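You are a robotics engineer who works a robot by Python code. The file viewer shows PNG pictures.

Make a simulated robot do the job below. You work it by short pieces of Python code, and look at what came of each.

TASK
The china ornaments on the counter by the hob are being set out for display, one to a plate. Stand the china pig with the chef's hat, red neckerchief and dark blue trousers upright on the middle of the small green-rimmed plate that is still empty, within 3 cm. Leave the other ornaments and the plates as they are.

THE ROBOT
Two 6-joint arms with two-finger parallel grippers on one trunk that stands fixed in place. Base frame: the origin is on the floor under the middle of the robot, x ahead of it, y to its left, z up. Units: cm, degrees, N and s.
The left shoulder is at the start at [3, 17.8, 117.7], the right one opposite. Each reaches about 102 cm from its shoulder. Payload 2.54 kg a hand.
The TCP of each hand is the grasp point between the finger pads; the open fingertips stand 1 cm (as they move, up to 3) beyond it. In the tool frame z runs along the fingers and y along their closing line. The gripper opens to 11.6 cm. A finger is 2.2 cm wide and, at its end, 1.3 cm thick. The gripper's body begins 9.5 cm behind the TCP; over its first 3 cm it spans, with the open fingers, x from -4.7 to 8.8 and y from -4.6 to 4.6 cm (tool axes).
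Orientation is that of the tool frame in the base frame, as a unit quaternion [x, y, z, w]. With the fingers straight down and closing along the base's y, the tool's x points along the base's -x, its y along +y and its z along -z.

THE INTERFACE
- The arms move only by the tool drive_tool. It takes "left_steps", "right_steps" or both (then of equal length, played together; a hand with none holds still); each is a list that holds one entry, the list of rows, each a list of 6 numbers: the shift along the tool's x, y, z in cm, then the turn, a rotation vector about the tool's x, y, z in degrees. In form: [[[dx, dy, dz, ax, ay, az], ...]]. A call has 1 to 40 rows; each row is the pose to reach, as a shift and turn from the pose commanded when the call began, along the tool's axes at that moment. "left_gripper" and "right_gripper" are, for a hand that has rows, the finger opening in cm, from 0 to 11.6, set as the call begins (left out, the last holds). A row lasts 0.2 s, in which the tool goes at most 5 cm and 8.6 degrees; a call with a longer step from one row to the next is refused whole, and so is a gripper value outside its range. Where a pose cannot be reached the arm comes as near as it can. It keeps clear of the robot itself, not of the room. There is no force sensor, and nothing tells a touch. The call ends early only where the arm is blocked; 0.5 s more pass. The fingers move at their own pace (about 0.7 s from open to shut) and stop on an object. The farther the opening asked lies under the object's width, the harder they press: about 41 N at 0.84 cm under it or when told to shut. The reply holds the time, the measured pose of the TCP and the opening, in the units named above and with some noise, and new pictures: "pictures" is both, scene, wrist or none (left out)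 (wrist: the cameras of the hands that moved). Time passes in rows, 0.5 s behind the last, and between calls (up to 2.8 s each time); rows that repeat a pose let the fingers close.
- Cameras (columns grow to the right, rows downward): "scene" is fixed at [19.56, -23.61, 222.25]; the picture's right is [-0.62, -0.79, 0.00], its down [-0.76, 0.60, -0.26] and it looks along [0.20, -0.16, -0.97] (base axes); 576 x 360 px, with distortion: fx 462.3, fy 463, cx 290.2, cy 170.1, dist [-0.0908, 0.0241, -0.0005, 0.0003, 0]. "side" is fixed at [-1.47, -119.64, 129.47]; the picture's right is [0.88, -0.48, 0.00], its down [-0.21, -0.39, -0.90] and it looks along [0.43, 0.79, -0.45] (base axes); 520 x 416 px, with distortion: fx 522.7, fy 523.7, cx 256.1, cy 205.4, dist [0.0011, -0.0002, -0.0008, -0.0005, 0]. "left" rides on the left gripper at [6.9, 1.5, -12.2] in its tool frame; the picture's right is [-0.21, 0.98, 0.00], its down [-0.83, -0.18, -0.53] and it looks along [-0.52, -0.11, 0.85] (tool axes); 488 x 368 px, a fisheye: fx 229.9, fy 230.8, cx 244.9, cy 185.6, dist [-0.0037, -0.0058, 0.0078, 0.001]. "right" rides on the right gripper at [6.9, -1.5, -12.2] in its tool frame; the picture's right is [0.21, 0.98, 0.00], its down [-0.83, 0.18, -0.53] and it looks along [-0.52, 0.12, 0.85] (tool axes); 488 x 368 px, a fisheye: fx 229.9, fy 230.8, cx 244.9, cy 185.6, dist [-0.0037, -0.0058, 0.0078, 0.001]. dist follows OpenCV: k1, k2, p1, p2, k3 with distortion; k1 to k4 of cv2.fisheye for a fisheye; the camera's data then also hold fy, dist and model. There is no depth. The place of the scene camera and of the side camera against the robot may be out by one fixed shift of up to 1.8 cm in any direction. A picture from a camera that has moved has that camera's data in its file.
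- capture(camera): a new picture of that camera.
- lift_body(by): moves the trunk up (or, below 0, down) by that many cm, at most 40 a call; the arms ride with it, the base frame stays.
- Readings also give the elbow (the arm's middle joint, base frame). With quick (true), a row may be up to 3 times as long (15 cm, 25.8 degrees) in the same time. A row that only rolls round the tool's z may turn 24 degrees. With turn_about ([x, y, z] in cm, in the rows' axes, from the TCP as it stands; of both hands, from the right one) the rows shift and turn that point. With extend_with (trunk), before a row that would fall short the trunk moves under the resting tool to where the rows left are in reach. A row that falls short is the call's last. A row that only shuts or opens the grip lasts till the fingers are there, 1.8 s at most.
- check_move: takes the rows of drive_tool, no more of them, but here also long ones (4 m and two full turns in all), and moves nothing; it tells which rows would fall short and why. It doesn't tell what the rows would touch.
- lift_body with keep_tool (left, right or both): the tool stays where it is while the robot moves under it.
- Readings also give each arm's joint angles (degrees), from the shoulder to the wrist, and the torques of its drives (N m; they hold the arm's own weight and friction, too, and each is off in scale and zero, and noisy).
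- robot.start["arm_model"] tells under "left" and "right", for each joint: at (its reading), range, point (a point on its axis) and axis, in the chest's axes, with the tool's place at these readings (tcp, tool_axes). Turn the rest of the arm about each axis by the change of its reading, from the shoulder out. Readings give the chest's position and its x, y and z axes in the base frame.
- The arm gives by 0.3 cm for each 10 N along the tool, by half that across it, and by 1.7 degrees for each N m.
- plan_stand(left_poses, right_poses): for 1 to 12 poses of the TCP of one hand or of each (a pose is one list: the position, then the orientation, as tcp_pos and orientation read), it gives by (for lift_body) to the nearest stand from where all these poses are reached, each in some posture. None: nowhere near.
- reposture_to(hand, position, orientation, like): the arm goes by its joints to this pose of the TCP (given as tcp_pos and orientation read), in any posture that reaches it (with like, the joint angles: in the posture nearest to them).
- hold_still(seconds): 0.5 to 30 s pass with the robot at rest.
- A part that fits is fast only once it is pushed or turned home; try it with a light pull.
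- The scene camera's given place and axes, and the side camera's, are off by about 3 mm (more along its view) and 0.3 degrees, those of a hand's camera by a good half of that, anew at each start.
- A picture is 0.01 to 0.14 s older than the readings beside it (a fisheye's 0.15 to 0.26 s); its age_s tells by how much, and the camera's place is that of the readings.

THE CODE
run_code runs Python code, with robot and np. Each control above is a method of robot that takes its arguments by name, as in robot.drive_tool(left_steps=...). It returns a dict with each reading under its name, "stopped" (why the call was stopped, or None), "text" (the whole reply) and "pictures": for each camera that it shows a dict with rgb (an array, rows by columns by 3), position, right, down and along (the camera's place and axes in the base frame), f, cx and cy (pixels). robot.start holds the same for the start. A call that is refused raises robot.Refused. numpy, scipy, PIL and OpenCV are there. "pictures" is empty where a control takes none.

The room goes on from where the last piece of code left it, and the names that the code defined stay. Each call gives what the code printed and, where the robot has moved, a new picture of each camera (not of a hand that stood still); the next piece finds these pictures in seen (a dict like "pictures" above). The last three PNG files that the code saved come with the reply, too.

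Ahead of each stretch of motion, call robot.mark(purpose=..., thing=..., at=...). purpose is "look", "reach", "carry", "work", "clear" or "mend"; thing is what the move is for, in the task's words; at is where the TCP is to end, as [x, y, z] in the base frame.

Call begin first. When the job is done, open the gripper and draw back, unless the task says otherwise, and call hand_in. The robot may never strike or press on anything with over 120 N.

Request:
begin()

```text
The code runs in /workdir/runs/start0.
clock: 0.0
left_tcp_pos: [50.39, -2.42, 109.71]
left_orientation: [0.0, 1.0, 0.0, -0.001]
left_grip_width: 11.61
left_joint angles: [-23.0, 21.5, 0.0, 119.7, 0.0, 89.9, 23.0]
left_joint torques: [0.1, -13.04, 0.22, -12.67, -0.28, 0.26, 0.0]
left_elbow: [14.96, 12.85, 150.66]
right_tcp_pos: [14.96, -53.3, 117.09]
right_orientation: [0.001, 1.0, 0.0, -0.002]
right_grip_width: 11.6
right_joint angles: [71.8, -5.9, 0.0, 109.8, 0.0, 90.0, -71.7]
right_joint torques: [-0.56, -6.82, -0.61, -17.04, -0.01, 0.03, 0.07]
right_elbow: [1.87, -14.33, 153.01]
trunk travel left (down, up): [-22.5, 31.5]
chest position: [0.25, -0.09, 117.54]
chest axes: [[1.0, 0.0002, -0.0018], [-0.0002, 1.0, 0.0013], [0.0018, -0.0013, 1.0]]
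at 0 s; pictures: scene, right, left, side
```

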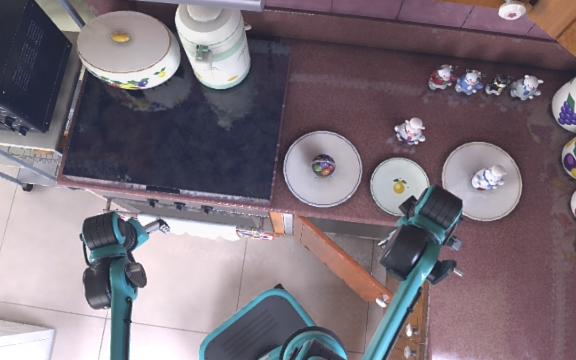

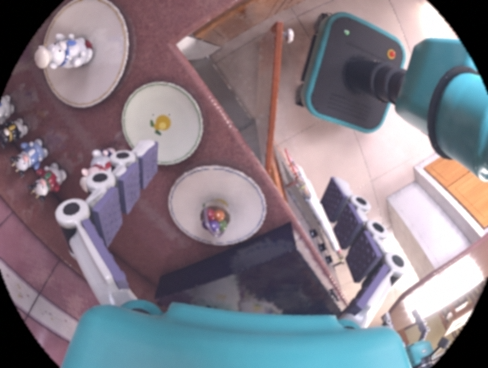

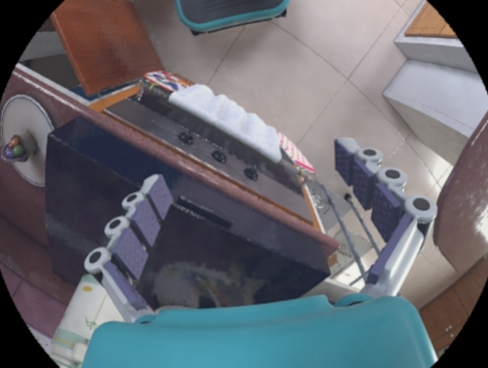

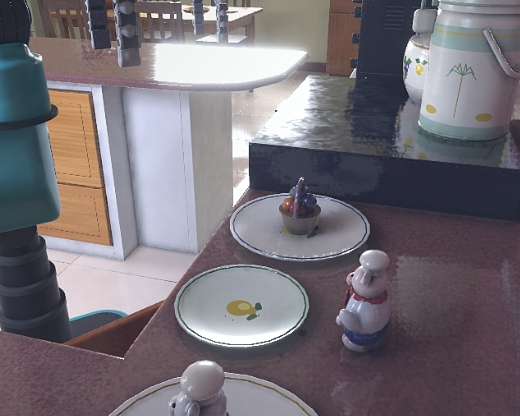

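```python
from PIL import Image
import cv2
P=robot.start['pictures']
for k,v in P.items():
    print(k,{a:b for a,b in v.items() if a!='rgb'})
def crop(img,box,s,name):
    im=Image.fromarray(img).crop(box); im=im.resize((im.width*s,im.height*s),Image.LANCZOS); im.save(name)
crop(P['scene']['rgb'],(360,50,560,230),5,'a.png')
crop(P['side']['rgb'],(160,230,420,416),4,'b.png')
crop(P['right']['rgb'],(0,0,240,250),4,'c.png')
print(robot.start.keys())
print(robot.start['arm_model'])
```

```text
scene {'position': array([ 19.56, -23.61, 222.25]), 'right': array([-0.6188, -0.7856,  0.    ]), 'down': array([-0.7586,  0.5976, -0.2595]), 'along': array([ 0.2039, -0.1606, -0.9657]), 'f': 462.3, 'cx': 290.2, 'cy': 170.1, 'fy': 463.0, 'dist': array([-0.0908,  0.0241, -0.0005,  0.0003,  0.    ]), 'model': 'radial', 'age_s': 0.09}
right {'position': array([  7.9 , -54.6 , 129.28]), 'right': array([-2.143e-01,  9.768e-01,  4.000e-04]), 'down': array([0.8259, 0.181 , 0.534 ]), 'along': array([ 0.5216,  0.1147, -0.8455]), 'f': 229.9, 'cx': 244.9, 'cy': 185.6, 'fy': 230.8, 'dist': array([-0.0037, -0.0058,  0.0078,  0.001 ]), 'model': 'fisheye', 'age_s': 0.201}
left {'position': array([ 43.57,  -0.89, 121.84]), 'right': array([2.155e-01, 9.765e-01, 3.000e-04]), 'down': array([ 0.8255, -0.1823,  0.534 ]), 'along': array([ 0.5216, -0.1148, -0.8454]), 'f': 229.9, 'cx': 244.9, 'cy': 185.6, 'fy': 230.8, 'dist': array([-0.0037, -0.0058,  0.0078,  0.001 ]), 'model': 'fisheye', 'age_s': 0.178}
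side {'position': array([  -1.47, -119.64,  129.47]), 'right': array([ 0.8768, -0.4809,  0.    ]), 'down': array([-0.2142, -0.3905, -0.8953]), 'along': array([ 0.4306,  0.785 , -0.4454]), 'f': 522.7, 'cx': 256.1, 'cy': 205.4, 'fy': 523.7, 'dist': array([ 0.0011, -0.0002, -0.0008, -0.0005,  0.    ]), 'model': 'radial', 'age_s': 0.085}
dict_keys(['stopped', 'text', 'clock', 'left_tcp_pos', 'left_orientation', 'left_grip_width', 'left_joint angles', 'left_joint torques', 'left_elbow', 'right_tcp_pos', 'right_orientation', 'right_grip_width', 'right_joint angles', 'right_joint torques', 'right_elbow', 'trunk travel left (down, up)', 'chest position', 'chest axes', 'pictures', 'arm_model'])
{'left': {'at': [-23.03, 21.47, 0.0, 119.7, 0.01, 89.93, 23.03], 'range': [[-129.0, 129.0], [-52.0, 84.0], [0.0, 0.0], [28.0, 167.0], [-164.0, 164.0], [-115.0, 115.0], [-172.0, 172.0]], 'point': [[2.82, 17.94, -16.26], [2.79, 17.96, 0.11], [6.35, 16.45, 9.99], [14.64, 12.94, 33.05], [40.77, 1.83, 16.94], [49.97, -2.09, 16.96], [49.99, -2.1, 10.46]], 'axis': [[-0.0018, 0.0013, 1.0], [0.0, 0.0, 0.0], [0.0, 0.0, 0.0], [0.0, 0.0, 0.0], [-0.9203, 0.3912, -0.0021], [0.3912, 0.9203, -0.0007], [-0.0028, 0.0019, 1.0]], 'slides': [False, False, False, False, False, False, False], 'tcp': [50.04, -2.13, -7.54], 'tool_axes': [[-1.0, 0.0, -0.0028], [0.0, 1.0, -0.0019], [0.0028, -0.0019, -1.0]]}, 'right': {'at': [71.75, -5.88, 0.0, 109.77, 0.03, 89.95, -71.74], 'range': [[-129.0, 129.0], [-52.0, 84.0], [0.0, 0.0], [28.0, 167.0], [-164.0, 164.0], [-115.0, 115.0], [-172.0, 172.0]], 'point': [[2.82, -17.69, -16.22], [2.79, -17.67, 0.16], [2.43, -16.62, 10.71], [1.59, -14.18, 35.33], [11.23, -43.37, 24.34], [14.36, -52.86, 24.36], [14.38, -52.87, 17.86]], 'axis': [[0.0018, -0.0013, -1.0], [0.0, 0.0, 0.0], [0.0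, 0.0, 0.0], [0.0, 0.0, 0.0], [0.3131, -0.9497, 0.0017], [0.9497, 0.3131, 0.0018], [0.0025, -0.0018, -1.0]], 'slides': [False, False, False, False, False, False, False], 'tcp': [14.42, -52.91, -0.14], 'tool_axes': [[-1.0, 0.0002, -0.0025], [0.0002, 1.0, -0.0018], [0.0025, -0.0018, -1.0]]}}
at 0 s; pictures: a.png, b.png, c.png
```

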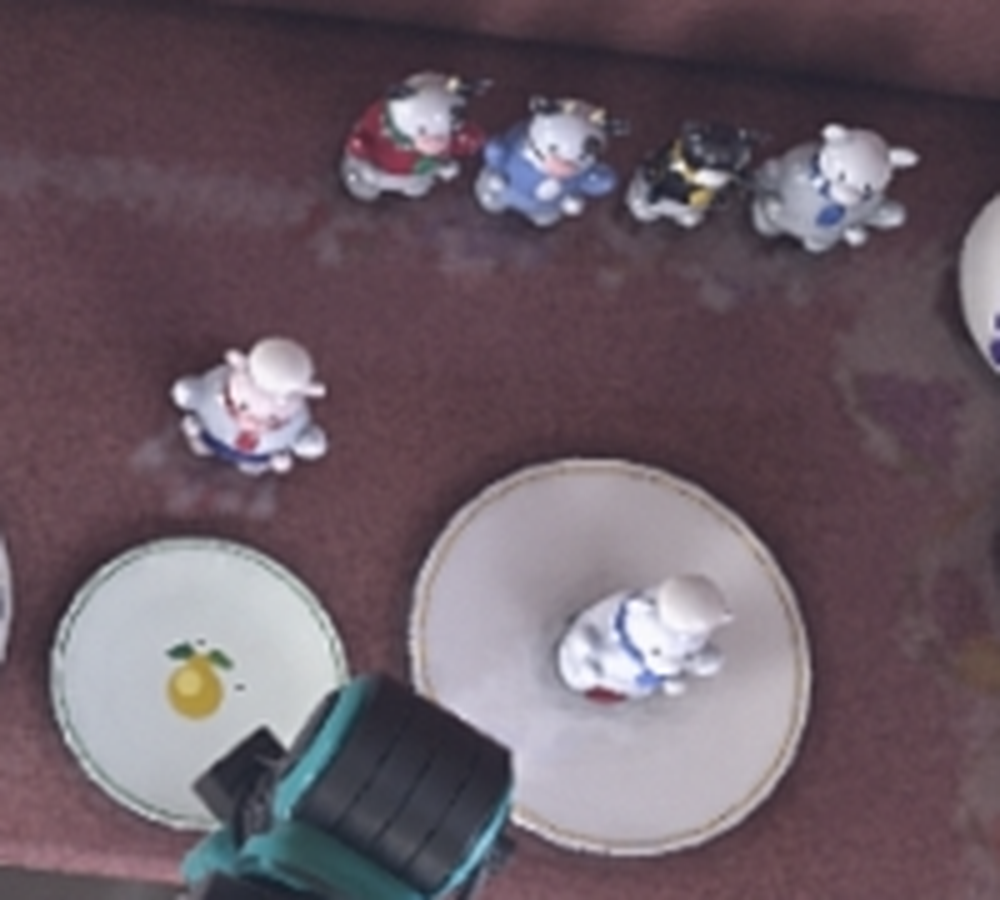

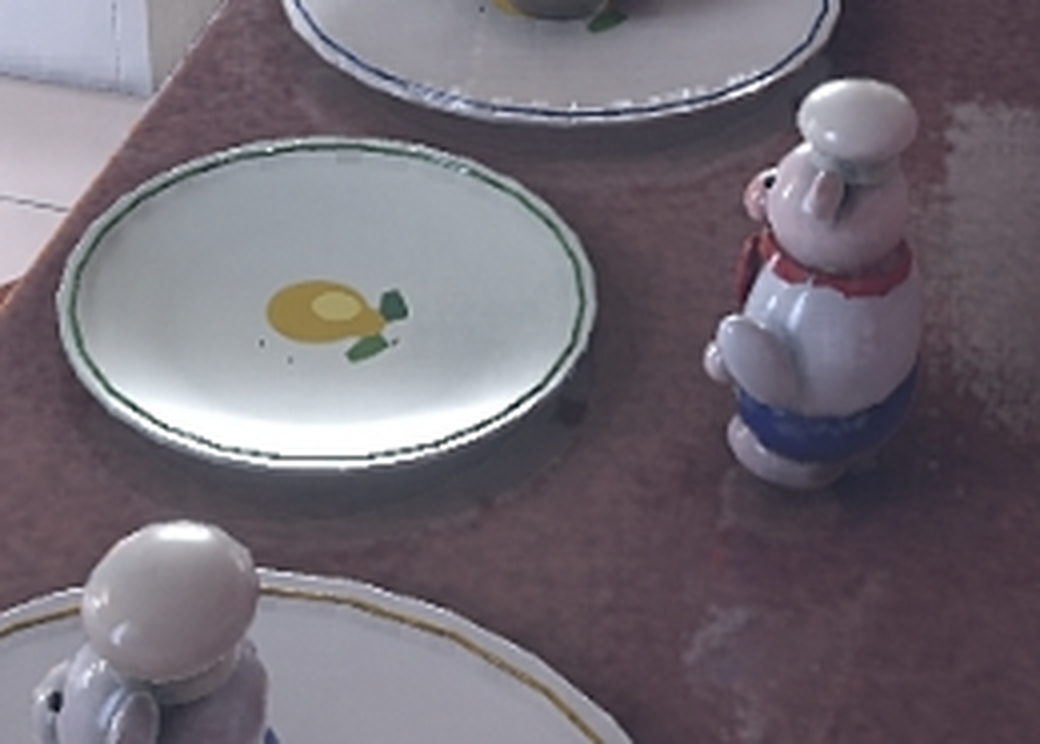

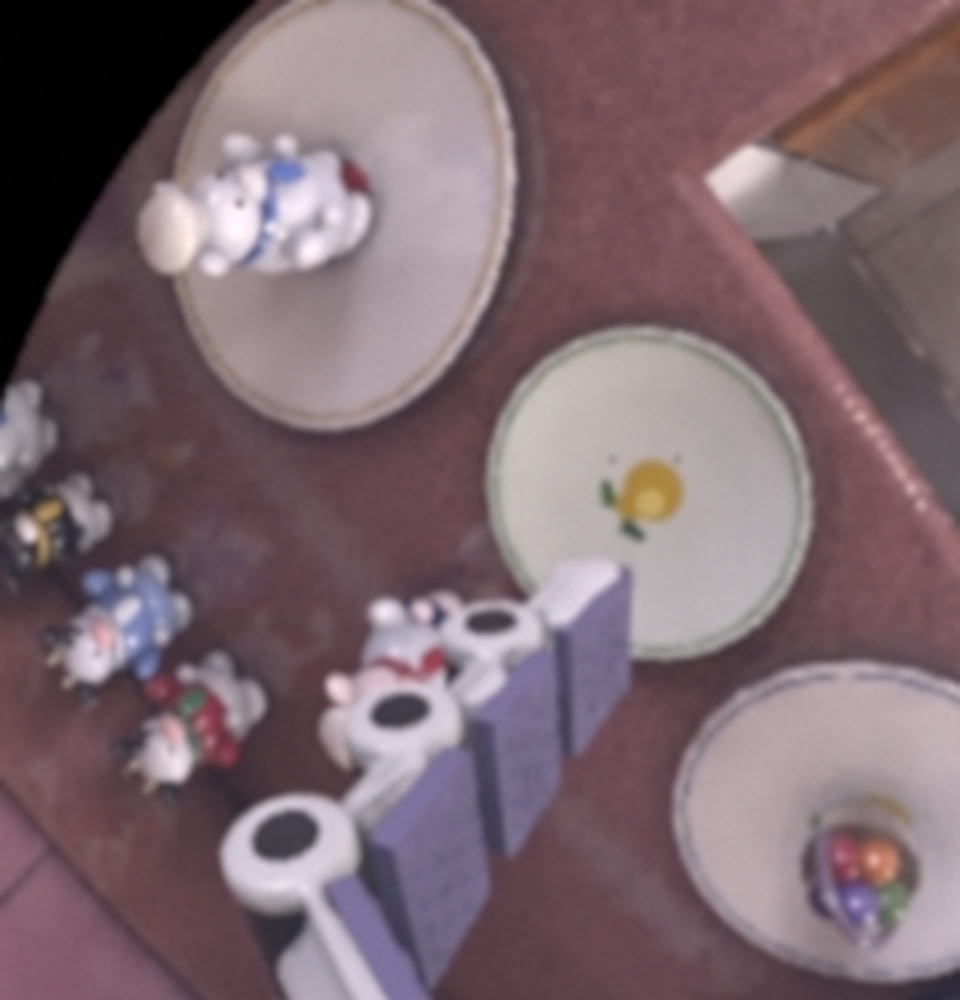

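```python
from scipy.spatial.transform import Rotation as Rot
from scipy.optimize import least_squares
def K(c): return np.array([[c['f'],0,c['cx']],[0,c['fy'],c['cy']],[0,0,1.]])
def RR(c): return np.array([c['right'],c['down'],c['along']])
def ray(c,u,v):
    p=np.array([[[u,v]]],float)
    if c['model']=='fisheye': q=cv2.fisheye.undistortPoints(p,K(c),np.array(c['dist'],float))
    else: q=cv2.undistortPoints(p,K(c),np.array(c['dist'],float))
    d=RR(c).T@np.array([q[0,0,0],q[0,0,1],1]); return np.array(c['position'],float),d/np.linalg.norm(d)
def proj(c,X):
    X=np.atleast_2d(X).astype(float); Y=(X-c['position'])@RR(c).T
    if c['model']=='fisheye': p,_=cv2.fisheye.projectPoints(Y.reshape(-1,1,3),np.zeros(3),np.zeros(3),K(c),np.array(c['dist'],float))
    else: p,_=cv2.projectPoints(Y,np.zeros(3),np.zeros(3),K(c),np.array(c['dist'],float))
    return p.reshape(-1,2)
def tri(obs):
    A=np.zeros((3,3));b=np.zeros(3);rs=[]
    for c,u,v in obs:
        o,d=ray(c,u,v);M=np.eye(3)-np.outer(d,d);A+=M;b+=M@o;rs.append((o,M))
    X=np.linalg.solve(A,b);return X.round(2),[round(float(np.linalg.norm(M@(X-o))),2) for o,M in rs]
def atz(c,u,v,z):
    o,d=ray(c,u,v);return (o+d*(z-o[2])/d[2]).round(2)
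def px(box,s,u,v): return box[0]+(u+.5)/s-.5, box[1]+(v+.5)/s-.5
A=lambda u,v:(P['scene'],*px((360,50),5,u,v))
B=lambda u,v:(P['side'],*px((160,230),4,u,v))
C=lambda u,v:(P['right'],*px((0,0),4,u,v))
print('lemon',tri([A(195,690),B(318,311),C(652,491)]),tri([A(195,690),B(318,311)]),tri([B(318,311),C(652,491)]),tri([A(195,690),C(652,491)]))
print('leaf1',tri([A(180,652),B(393,305),C(632,530)]))
print('leaf2',tri([A(221,660),B(367,347),C(608,493)]))
print('hat',tri([A(281,367),B(857,120)]))
print('hat other',tri([A(692,607),B(170,600),C(169,228)]),tri([A(692,607),B(170,600)]))
print('hand R',tri([A(311,443),B(742,340),C(386,613)]))
print('ear R',tri([A(317,389),B(826,192),C(340,688)]))
av={}
for k in ['scene','side','right']:
    ims=[robot.capture(camera=k)['pictures'][k]['rgb'].astype(float) for i in range(6)]
    av[k]=np.mean(ims,0).astype(np.uint8)
crop(av['scene'],(385,105,435,155),18,'a.png')
crop(av['side'],(320,240,410,365),8,'b.png')
crop(av['right'],(60,130,150,220),10,'c.png')
```

```text
lemon (array([ 23.72, -68.55,  85.75]), [0.25, 0.21, 0.32]) (array([ 23.73, -68.77,  85.97]), [0.09, 0.09]) (array([ 23.84, -68.36,  85.55]), [0.2, 0.2]) (array([ 23.64, -68.55,  85.66]), [0.27, 0.27])
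leaf1 (array([ 26.07, -69.48,  85.72]), [0.2, 0.24, 0.3])
leaf2 (array([ 24.2 , -71.04,  85.76]), [0.29, 0.27, 0.37])
hat (array([ 34.55, -81.73,  97.4 ]), [0.08, 0.08])
hat other (array([  9.57, -89.88,  97.91]), [0.58, 0.35, 0.51]) (array([  9.47, -90.17,  98.44]), [0.28, 0.28])
hand R (array([ 30.55, -82.22,  91.2 ]), [0.45, 0.29, 0.57])
ear R (array([ 32.56, -82.66,  95.84]), [0.51, 0.42, 0.65])
at 0 s; pictures: a.png, b.png, c.png
```

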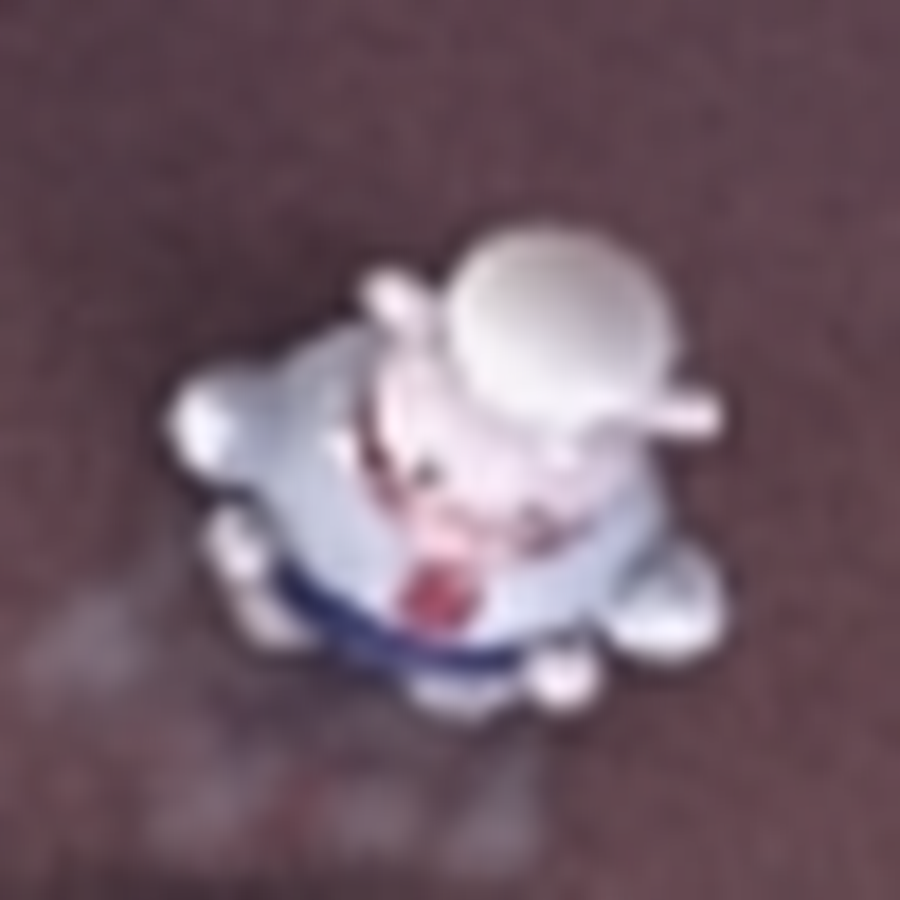

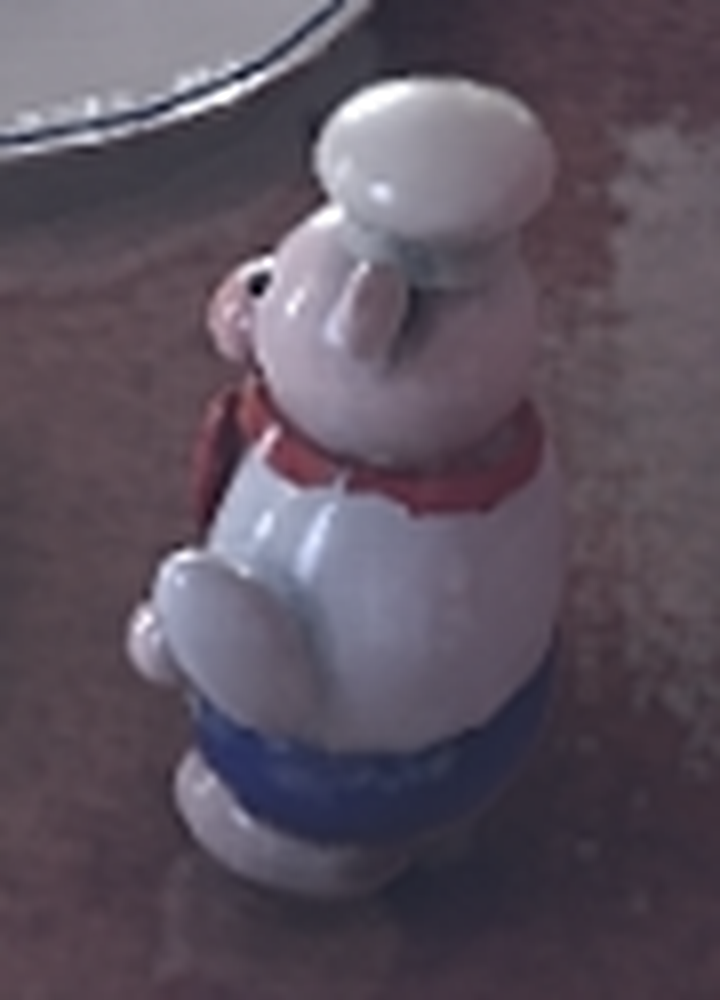

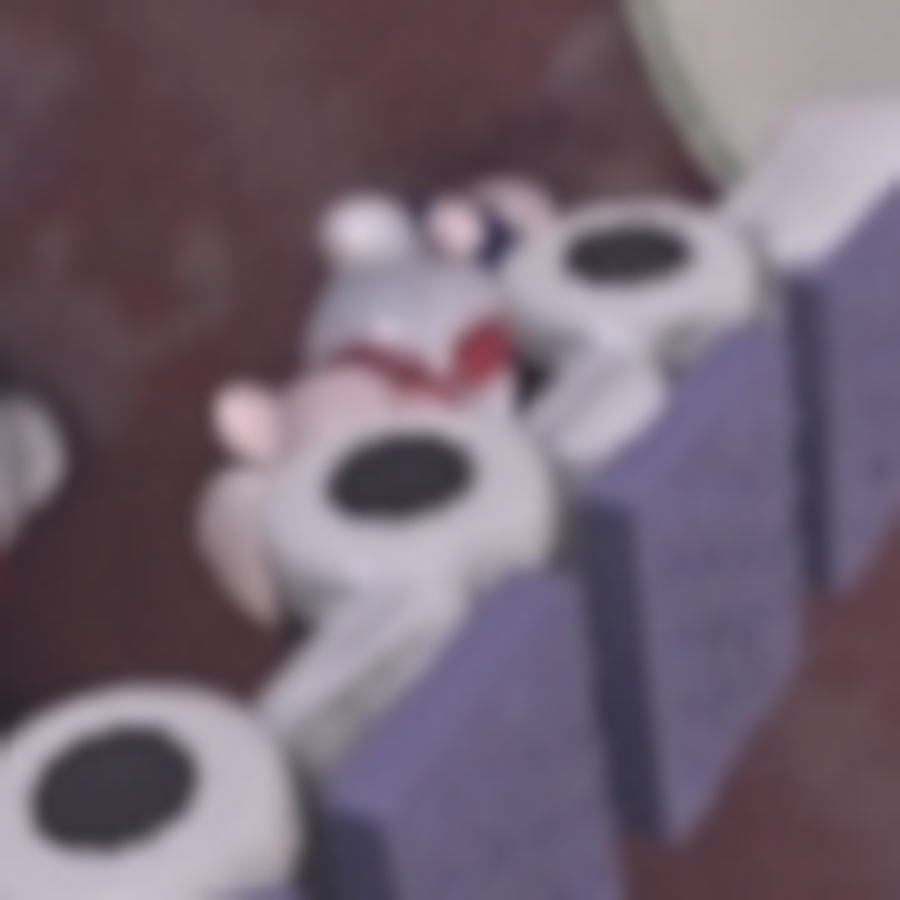

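```python
crop(av['scene'],(0,0,576,360),3,'a.png')
crop(av['right'],(0,0,488,368),3,'b.png')
crop(av['side'],(0,0,520,416),3,'c.png')
for z in (130,140,150,160,170):
    print(z,atz(P['scene'],512,10,z))
print(atz(P['scene'],450,60,85),atz(P['scene'],300,42,85))
```

```text
130 [  37.33 -104.09  130.  ]
140 [ 35.4  -95.36 140.  ]
150 [ 33.48 -86.64 150.  ]
160 [ 31.55 -77.92 160.  ]
170 [ 29.62 -69.19 170.  ]
[  45.37 -111.85   85.  ] [ 81.31 -76.42  85.  ]
at 0 s; pictures: a.png, b.png, c.png
```

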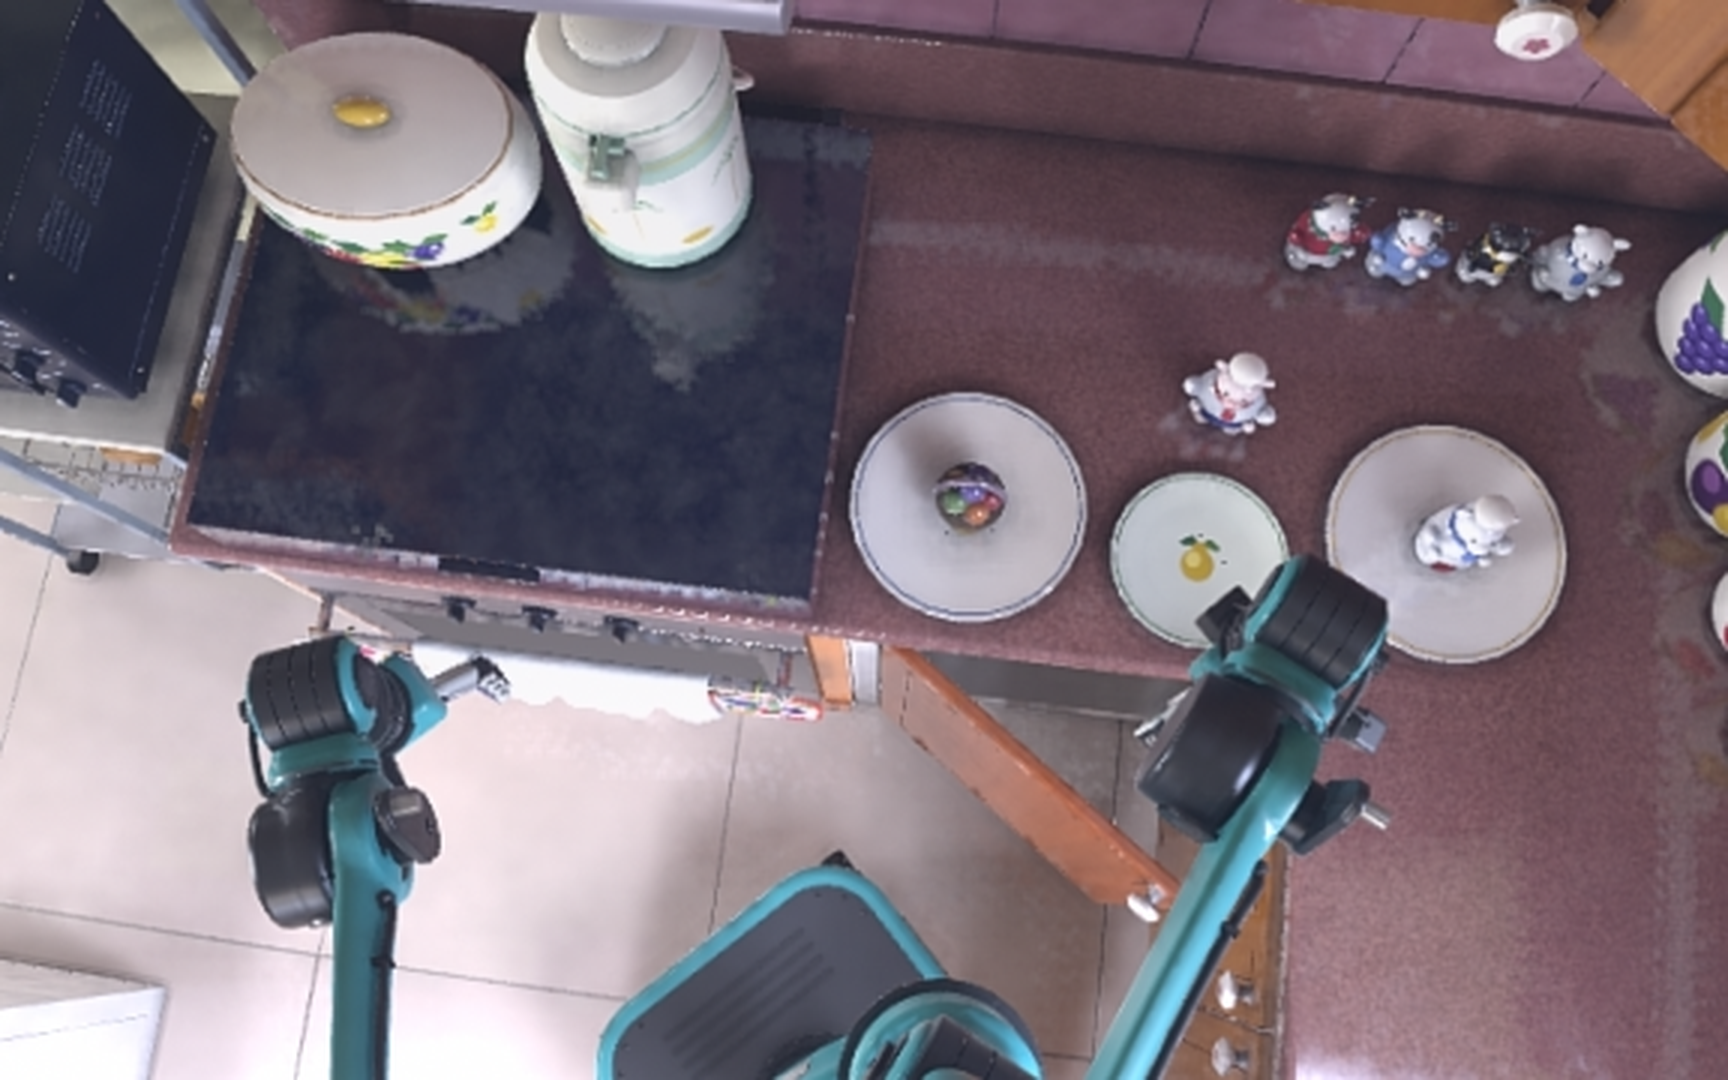

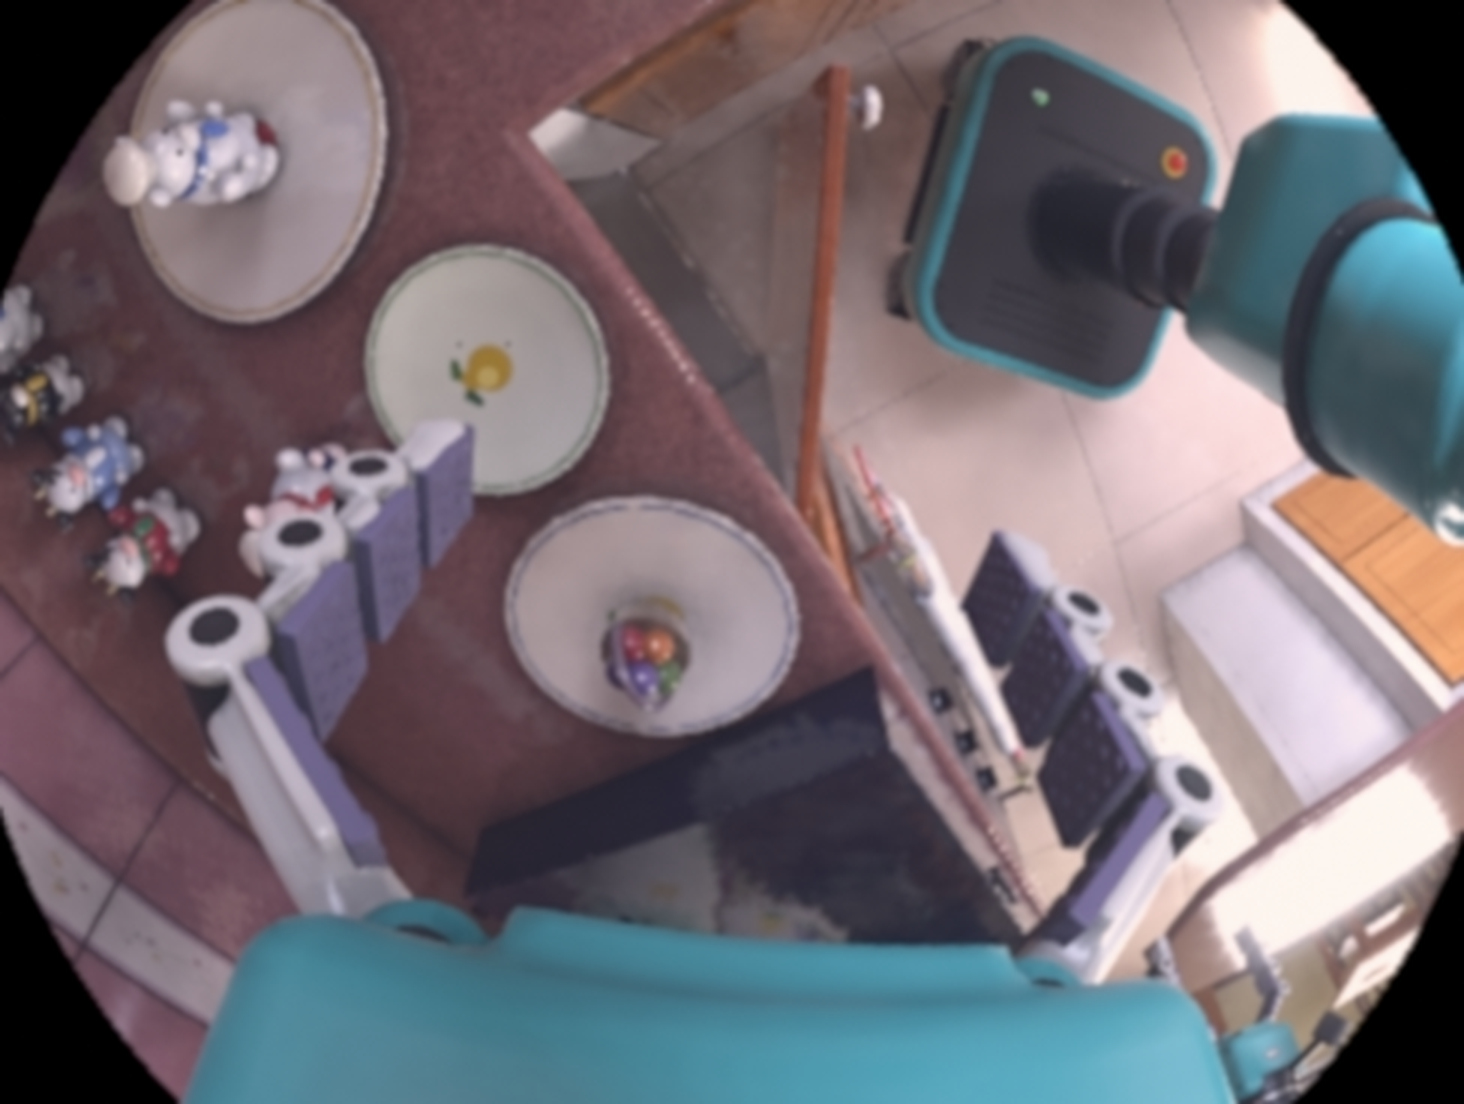

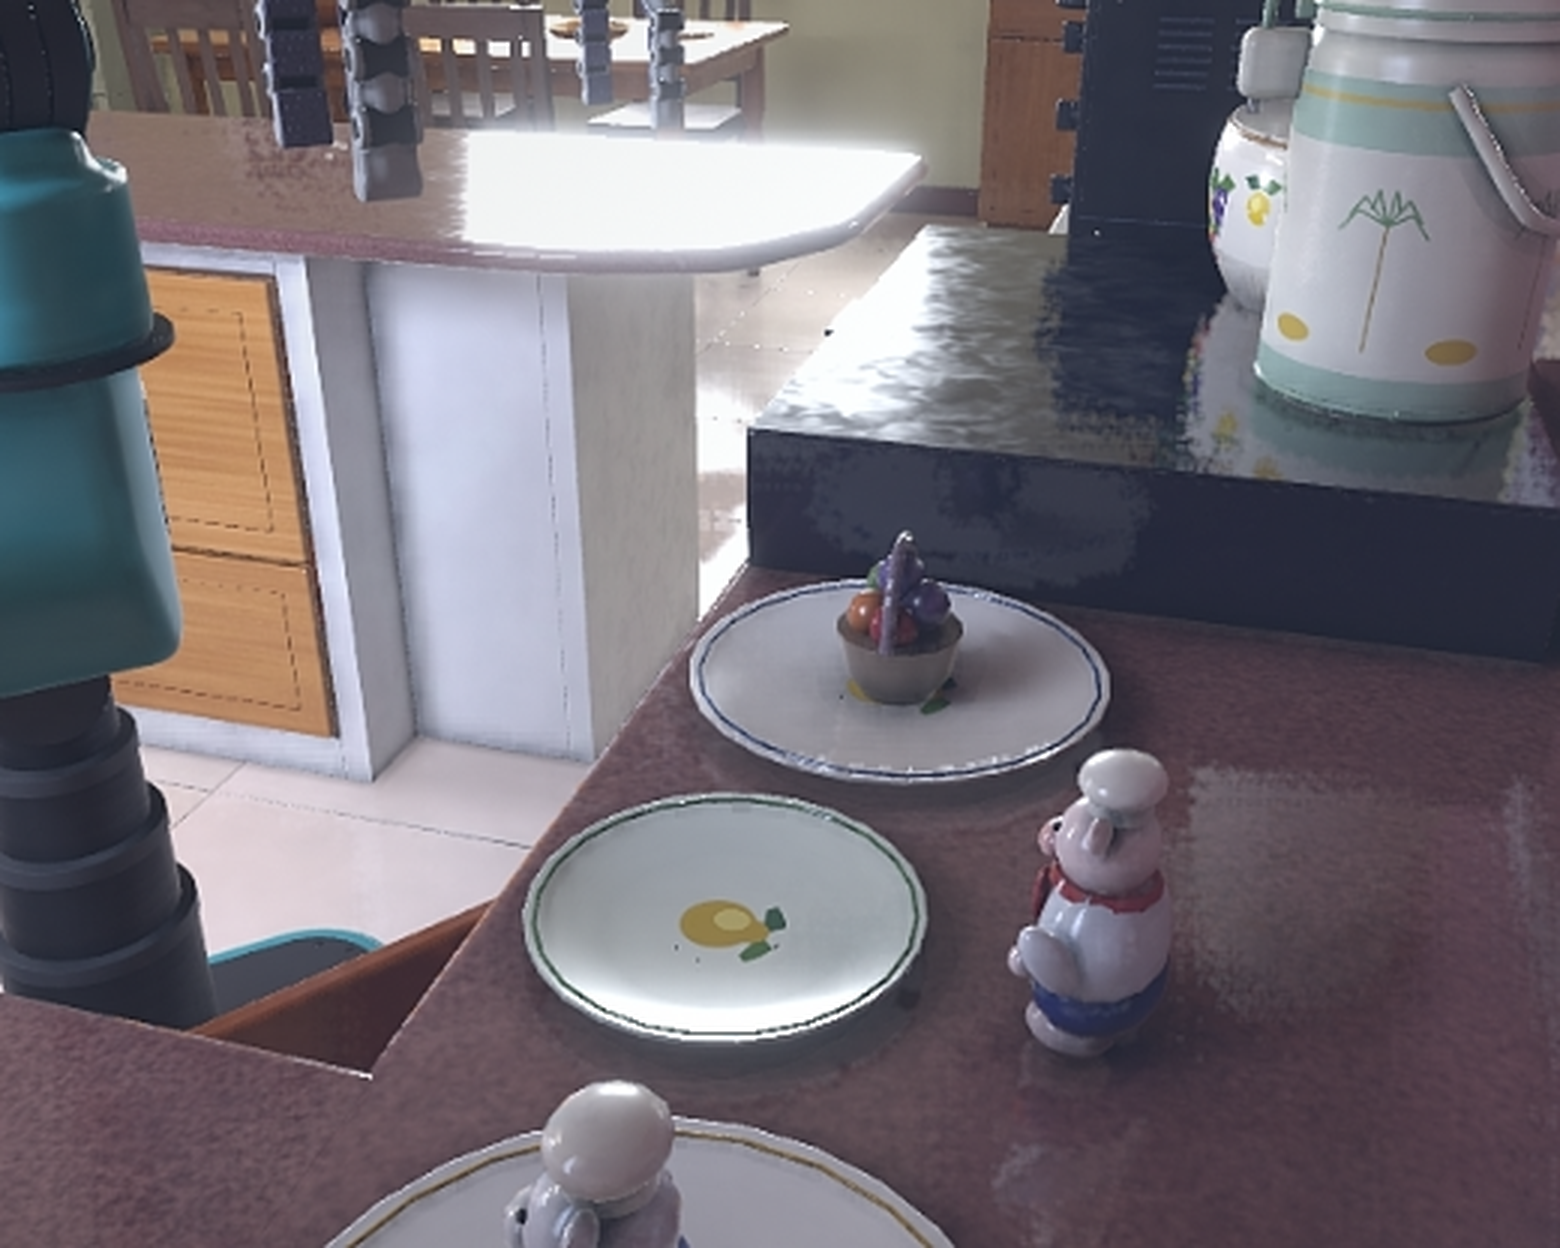

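```python
S3=lambda u,v:('scene',*px((0,0),3,u,v)); D3=lambda u,v:('side',*px((0,0),3,u,v)); R3=lambda u,v:('right',*px((0,0),3,u,v))
a=lambda u,v:('scene',*A(u,v)[1:]); b=lambda u,v:('side',*B(u,v)[1:]); c=lambda u,v:('right',*C(u,v)[1:])
pts={'lemon':[a(195,690),b(318,311),c(652,491)],
'leaf1':[a(180,652),b(393,305),c(632,530)],
'leaf2':[a(221,660),b(367,347),c(608,493)],
'dot':[a(240,687),b(290,359),c(613,459)],
'hat2':[a(692,607),b(170,600),c(169,228)],
'orange':[S3(976,514),D3(866,610),R3(657,644)],
'red':[S3(991,505),D3(893,627),R3(634,641)],
'hobtop':[D3(748,430),R3(888,752)],
'hobbot':[D3(750,562),R3(872,668)],
'knob':[S3(1143,907),R3(871,106)],
'pighand':[('scene',*px((385,105),18,562,678)),('side',*px((320,240),8,155,640)),('right',*px((60,130),10,455,228))],
}
def cams(sh):
    o={k:dict(v) for k,v in P.items()}
    for k in('scene','side'): o[k]['position']=P[k]['position']+sh
    return o
names=list(pts)
X0=np.array([tri([(P[k],u,v) for k,u,v in pts[n]])[0] for n in names])
def res(p):
    cs=cams(p[:3]);r=[]
    for i,n in enumerate(names):
        for k,u,v in pts[n]: r+=list(proj(cs[k],p[3+3*i:6+3*i])[0]-[u,v])
    return np.r_[r,p[:3]*0.7]
s=least_squares(res,np.r_[0,0,0,X0.ravel()],loss='soft_l1')
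print(s.x[:3].round(2));print(dict(zip(names,s.x[3:].reshape(-1,3).round(2).tolist())));print(s.fun.round(1))
# finger tips in side camera
for h in('right','left'):
    T=np.array(robot.start[h+'_tcp_pos'])
    print(h,[(proj(P['side'],T+[dx,dy,-1])[0]*3+1).round() for dy in(-5.8,-7.1,5.8) for dx in(-1.1,1.1)])
# plate rim
rim=[b(57,305),b(330,135),b(598,300),b(330,469),b(150,175),b(520,185),b(130,415),b(520,415),a(51,680),a(195,537),a(100,575),a(310,585),a(95,790),c(487,485),c(645,325),c(814,500),c(670,660),c(540,365),c(765,375),c(770,620)]
def fitrim(cs,rim):
    def r(p): return [np.hypot(*(atz_(cs[k],u,v,p[2])[:2]-p[:2]))-p[3] for k,u,v in rim]
    return least_squares(r,[23.7,-68.5,87,8.5])
def atz_(c,u,v,z):
    o,d=ray(c,u,v);return (o+d*(z-o[2])/d[2])
f=fitrim(cams(s.x[:3]),rim);print(f.x.round(2),f.fun.round(2))
f=fitrim(P,rim[:13]);print(f.x.round(2),f.fun.round(2))
```

```text
[ 0.07  0.29 -0.97]
{'lemon': [23.86, -68.49, 84.99], 'leaf1': [26.21, -69.42, 85.0], 'leaf2': [24.35, -70.98, 85.02], 'dot': [21.96, -70.62, 85.27], 'hat2': [9.79, -89.84, 97.37], 'orange': [40.92, -53.25, 89.92], 'red': [41.26, -55.14, 89.62], 'hobtop': [43.51, -34.86, 94.45], 'hobbot': [43.61, -34.65, 84.95], 'knob': [-0.62, -44.62, 67.12], 'pighand': [30.99, -80.72, 88.81]}
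[-0.2 -0.5 -0.3  0.1 -0.   0.1  0.  -0.6 -0.3  0.1  0.1  0.2 -0.4 -0.7
 -0.5  0.1 -0.2  0.2  0.4  0.5  1.1 -0.3  0.4 -1.6 -1.2 -1.4 -0.7  0.2
 -0.4  0.9  0.3 -0.7 -0.4  0.4  0.3  0.6 -0.5 -2.2 -1.6  0.3 -0.4  0.4
  0.6 -0.6  0.2 -1.5  0.2 -0.1  0.1 -0.3 -0.1 -0.1  0.  -0.2 -0.2 -0.3
 -0.  -0.  -0.  -0.2  0.1  0.2 -0.7]
right [array([360., 226.]), array([416., 220.]), array([369., 233.]), array([426., 226.]), array([287., 174.]), array([337., 170.])]
left [array([649., 142.]), array([675., 140.]), array([656., 145.]), array([683., 143.]), array([589., 120.]), array([614., 118.])]
[ 24.04 -68.61  86.2    9.02] [-0.26 -0.03  0.1   0.02 -0.01 -0.07 -0.27  0.06 -0.1  -0.06 -0.39  0.34
  0.38  0.05  0.01 -0.04  0.03 -0.09  0.18  0.15]
[ 23.96 -68.95  87.21   9.  ] [-0.23 -0.01  0.11  0.04  0.02 -0.06 -0.25  0.06 -0.03 -0.06 -0.36  0.31
  0.46]
at 0 s; pictures: none, as the robot has not moved
```

```python
SH=s.x[:3].copy(); CS=cams(SH)
aa=lambda u,v:(CS['scene'],*px((385,105),18,u,v)); bb=lambda u,v:(CS['side'],*px((320,240),8,u,v)); cc=lambda u,v:(CS['right'],*px((60,130),10,u,v))
print('hat',tri([aa(560,328),bb(435,160)]))
print('knot',tri([aa(440,597),bb(215,455),cc(485,355)]))
print('eye',tri([aa(533,520),bb(258,284)]))
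print('armtip',tri([aa(672,612),bb(200,590),cc(368,232)]))
print('hand',tri([aa(562,678),bb(155,640),cc(455,228)]))
def facing(p,q,z):
    p=atz(*p,z);q=atz(*q,z);d=p-q;print((p+q)/2,np.linalg.norm(d),np.degrees(np.arctan2(d[1],d[0])))
facing(aa(208,422),aa(672,612),90.3)
facing(aa(237,545),aa(562,678),88.8)
facing(aa(385,290),aa(700,415),95.3)
facing(aa(425,475),aa(533,520),94.5)
for z in (84.5,86,88,89,90,92,94,96.4): print(z,(proj(CS['side'],[34.5,-81.4,z])[0]-[320,240]+.5)*8)
def pose(h='right',r=None):
    return np.array(r[h+'_tcp_pos']),Rot.from_quat(r[h+'_orientation'])
def down(yaw): return Rot.from_euler('z',yaw,degrees=True)*Rot.from_quat([0,1,0,0])
print(robot.plan_stand(right_poses=[[34.5,-81.4,90,*down(30).as_quat()],[34.5,-81.4,104,*down(30).as_quat()],[24,-68.6,91,*down(30).as_quat()]])['text'])
```

```text
hat (array([ 34.68, -81.43,  96.43]), [0.04, 0.04])
knot (array([ 33.08, -79.24,  90.45]), [0.09, 0.01, 0.09])
eye (array([ 32.83, -79.97,  94.04]), [0.1, 0.1])
armtip (array([ 30.51, -82.02,  90.72]), [0.13, 0.13, 0.16])
hand (array([ 30.97, -80.71,  88.83]), [0.08, 0.03, 0.07])
[ 34.145 -80.355  90.3  ] 8.334710552862648 28.13314304225623
[ 33.48 -79.33  88.8 ] 5.878843423667618 28.221545061383615
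[ 34.645 -81.41   95.3  ] 5.4597161098357505 28.677462447307136
[ 33.525 -79.26   94.5  ] 1.8876705220986056 27.786813867708418
84.5 [345.17606892 817.18525427]
86 [354.08548724 740.95165568]
88 [366.25656751 636.79580463]
89 [372.47118513 583.60717713]
90 [378.77431609 529.65680346]
92 [391.65382551 419.40417885]
94 [404.91108004 305.89970064]
96.4 [421.34233603 165.194879  ]
by: 0.0
at 0 s; pictures: scene, side
```

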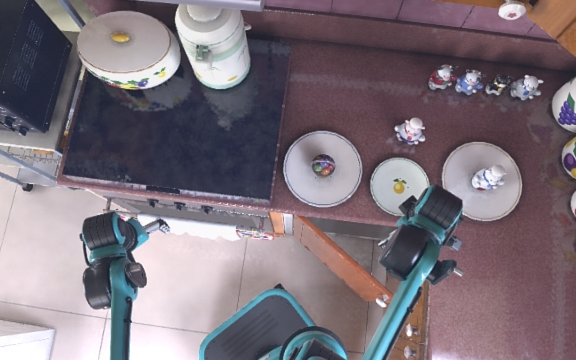

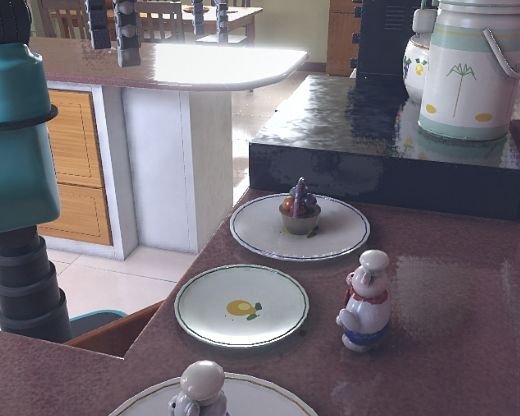

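```python
cmd=[np.array(robot.start['right_tcp_pos']),Rot.from_quat(robot.start['right_orientation'])]
def rows_for(poses):
    p0,R0=cmd
    return [[*R0.inv().apply(p-p0),*(R0.inv()*R).as_rotvec(degrees=True)] for p,R in poses]
def ease(t): return t*t*(3-2*t)
def bez(ctrl,t):
    q=[np.array(c,float) for c in ctrl]
    while len(q)>1: q=[(1-t)*q[i]+t*q[i+1] for i in range(len(q)-1)]
    return q[0]
def path(ctrl,R1,n):
    p0,R0=cmd; rv=(R0.inv()*R1).as_rotvec()
    ts=np.linspace(0,1,400);pp=np.array([bez([p0]+ctrl,t) for t in ts]);L=np.r_[0,np.cumsum(np.linalg.norm(np.diff(pp,axis=0),axis=1))]
    out=[]
    for i in range(1,n+1):
        e=ease(i/n);t=np.interp(e*L[-1],L,ts)
        out.append((bez([p0]+ctrl,t),R0*Rot.from_rotvec(rv*e)))
    return out
def go(poses,**k):
    rows=[[float(x) for x in r] for r in rows_for(poses)]
    r=robot.drive_tool(right_steps=[rows],**k)
    cmd[0],cmd[1]=poses[-1]
    print(r['stopped'],r['right_tcp_pos'],r['right_orientation'],r['right_grip_width'],r['right_joint angles'],r['right_joint torques'],r['right_elbow'])
    return r
RG=down(28.2)
ps=path([[30,-75,111],[34.65,-81.4,108],[34.65,-81.4,102.5]],RG,15)
ck=robot.check_move(right_steps=[[[float(x) for x in r] for r in rows_for(ps+[(np.array([34.65,-81.4,89.7]),RG),(np.array([34.65,-81.4,95]),RG),(np.array([24,-68.6,95]),RG),(np.array([24,-68.6,90]),RG)])]])
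print(ck['text'])
```

```text
every row is in reach
at 0 s; pictures: scene, side
```

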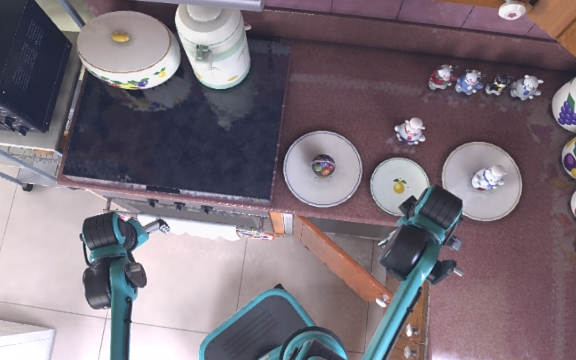

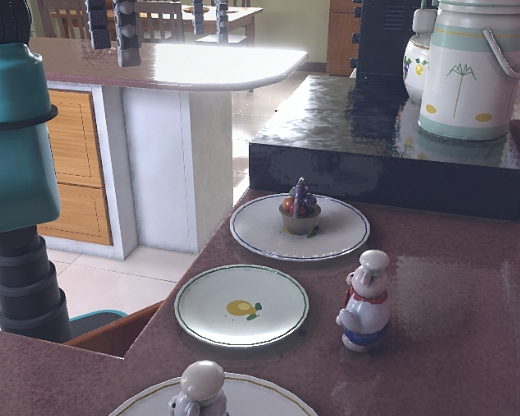

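```python
robot.mark(purpose='reach',thing="china pig with the chef's hat",at=[34.65,-81.4,89.7])
r=go(ps,right_gripper=9.6,pictures='both')
W=robot.capture(camera='right')['pictures']['right']
def over(c,pts,box,s,name):
    im=np.array(Image.fromarray(c['rgb']).crop(box).resize(((box[2]-box[0])*s,(box[3]-box[1])*s),Image.LANCZOS))
    for p in proj(c,np.array(pts)):
        cv2.circle(im,(int((p[0]-box[0]+.5)*s),int((p[1]-box[1]+.5)*s)),3,(0,255,0),-1)
    Image.fromarray(im).save(name)
feat=[[34.68,-81.43,96.43],[33.08,-79.24,90.45],[32.83,-79.97,94.04],[30.51,-82.02,90.72],[30.97,-80.71,88.83],[23.86,-68.49,84.99]]
over(W,feat,(120,60,420,300),4,'a.png')
crop(r['pictures']['side']['rgb'],(280,130,480,380),4,'b.png')
```

```text
None [34.37, -81.26, 102.66] [-0.246, 0.969, 0.0, 0.001] 9.6 [63.8, 55.9, 0.0, 107.8, 0.2, 89.9, -92.3] [0.03, -22.06, -0.54, -16.92, 0.0, 0.01, 0.04] [15.84, -43.96, 137.6]
Traceback (most recent call last):
  File "code7", line 11, in <module>
    crop(r['pictures']['side']['rgb'],(280,130,480,380),4,'b.png')
         ~~~~~~~~~~~~~^^^^^^^^
KeyError: 'side'
at 4 s; pictures: scene, right, side, a.png
```

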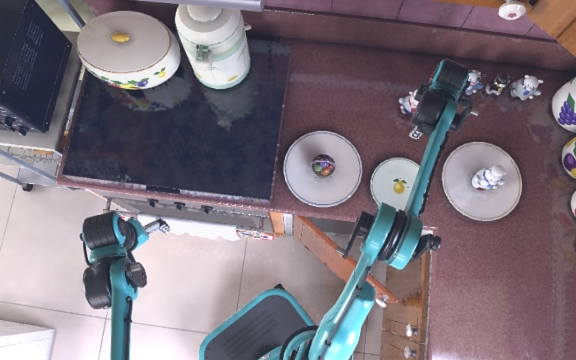

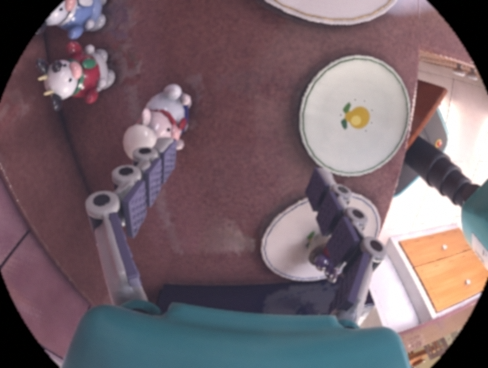

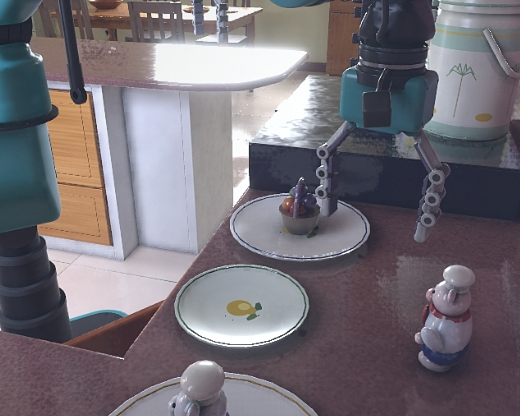

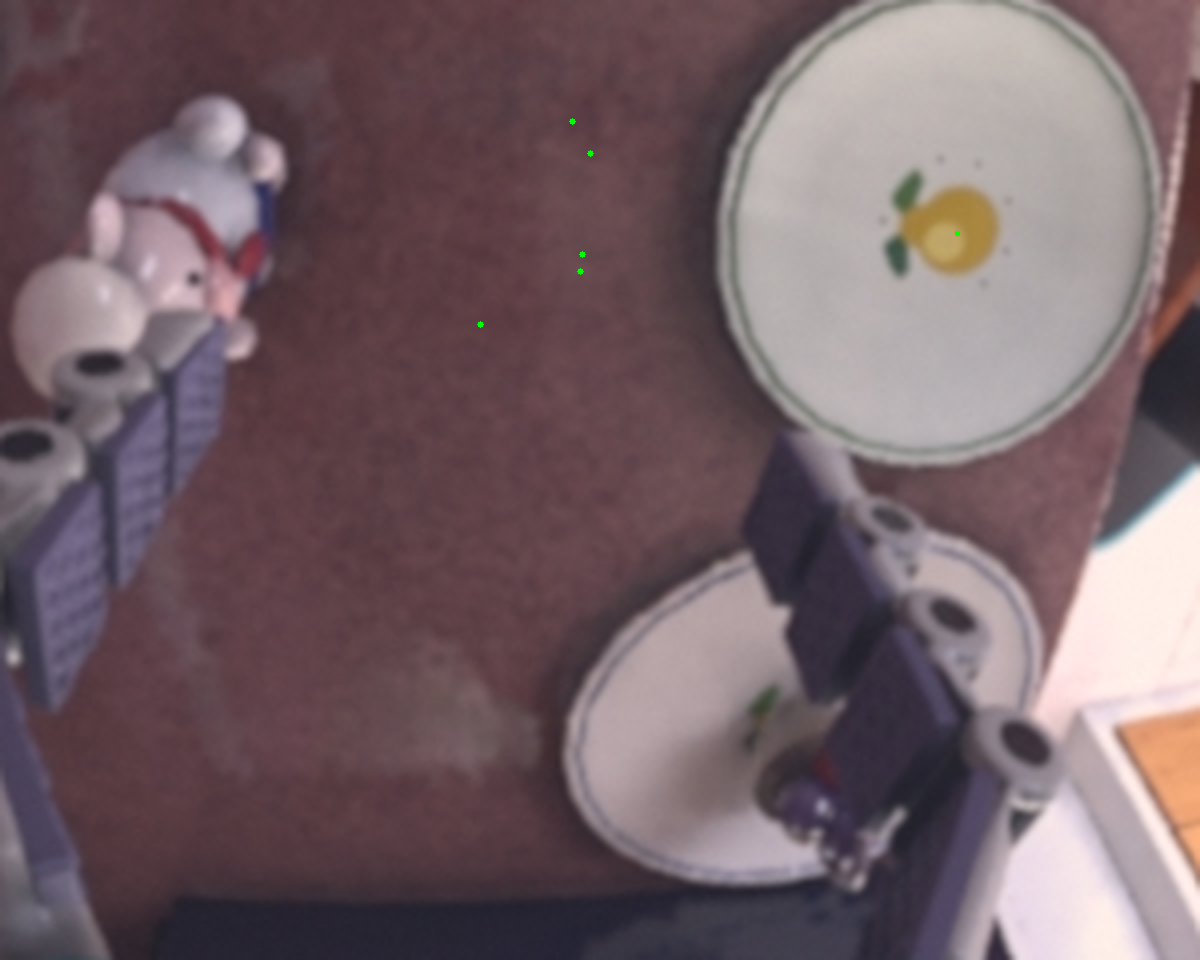

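```python
print(r['pictures'].keys(), r['clock'])
def snap(k,n=4):
    cs=[robot.capture(camera=k)['pictures'][k] for i in range(n)]
    c=dict(cs[-1]);c['rgb']=np.mean([x['rgb'] for x in cs],0).astype(np.uint8)
    if k in('scene','side'): c['position']=np.array(c['position'])+SH
    else: c['position']=np.mean([x['position'] for x in cs],0)
    return c
W=snap('right');Sd=snap('side');Sc=snap('scene')
crop(Sd['rgb'],(395,255,495,380),8,'a.png')
crop(W['rgb'],(110,70,210,180),9,'b.png')
im=np.hstack([r['pictures']['right']['rgb'][:220,:260],W['rgb'][:220,:260]])
im2=np.hstack([av['scene'][30:250,316:576],Sc['rgb'][30:250,316:576]])
crop(np.vstack([im,im2]),(0,0,520,440),3,'c.png')
print(W['position'])
```

```text
dict_keys(['scene', 'right']) 4.4
[ 28.99 -85.81 114.89]
at 4 s; pictures: a.png, b.png, c.png
```

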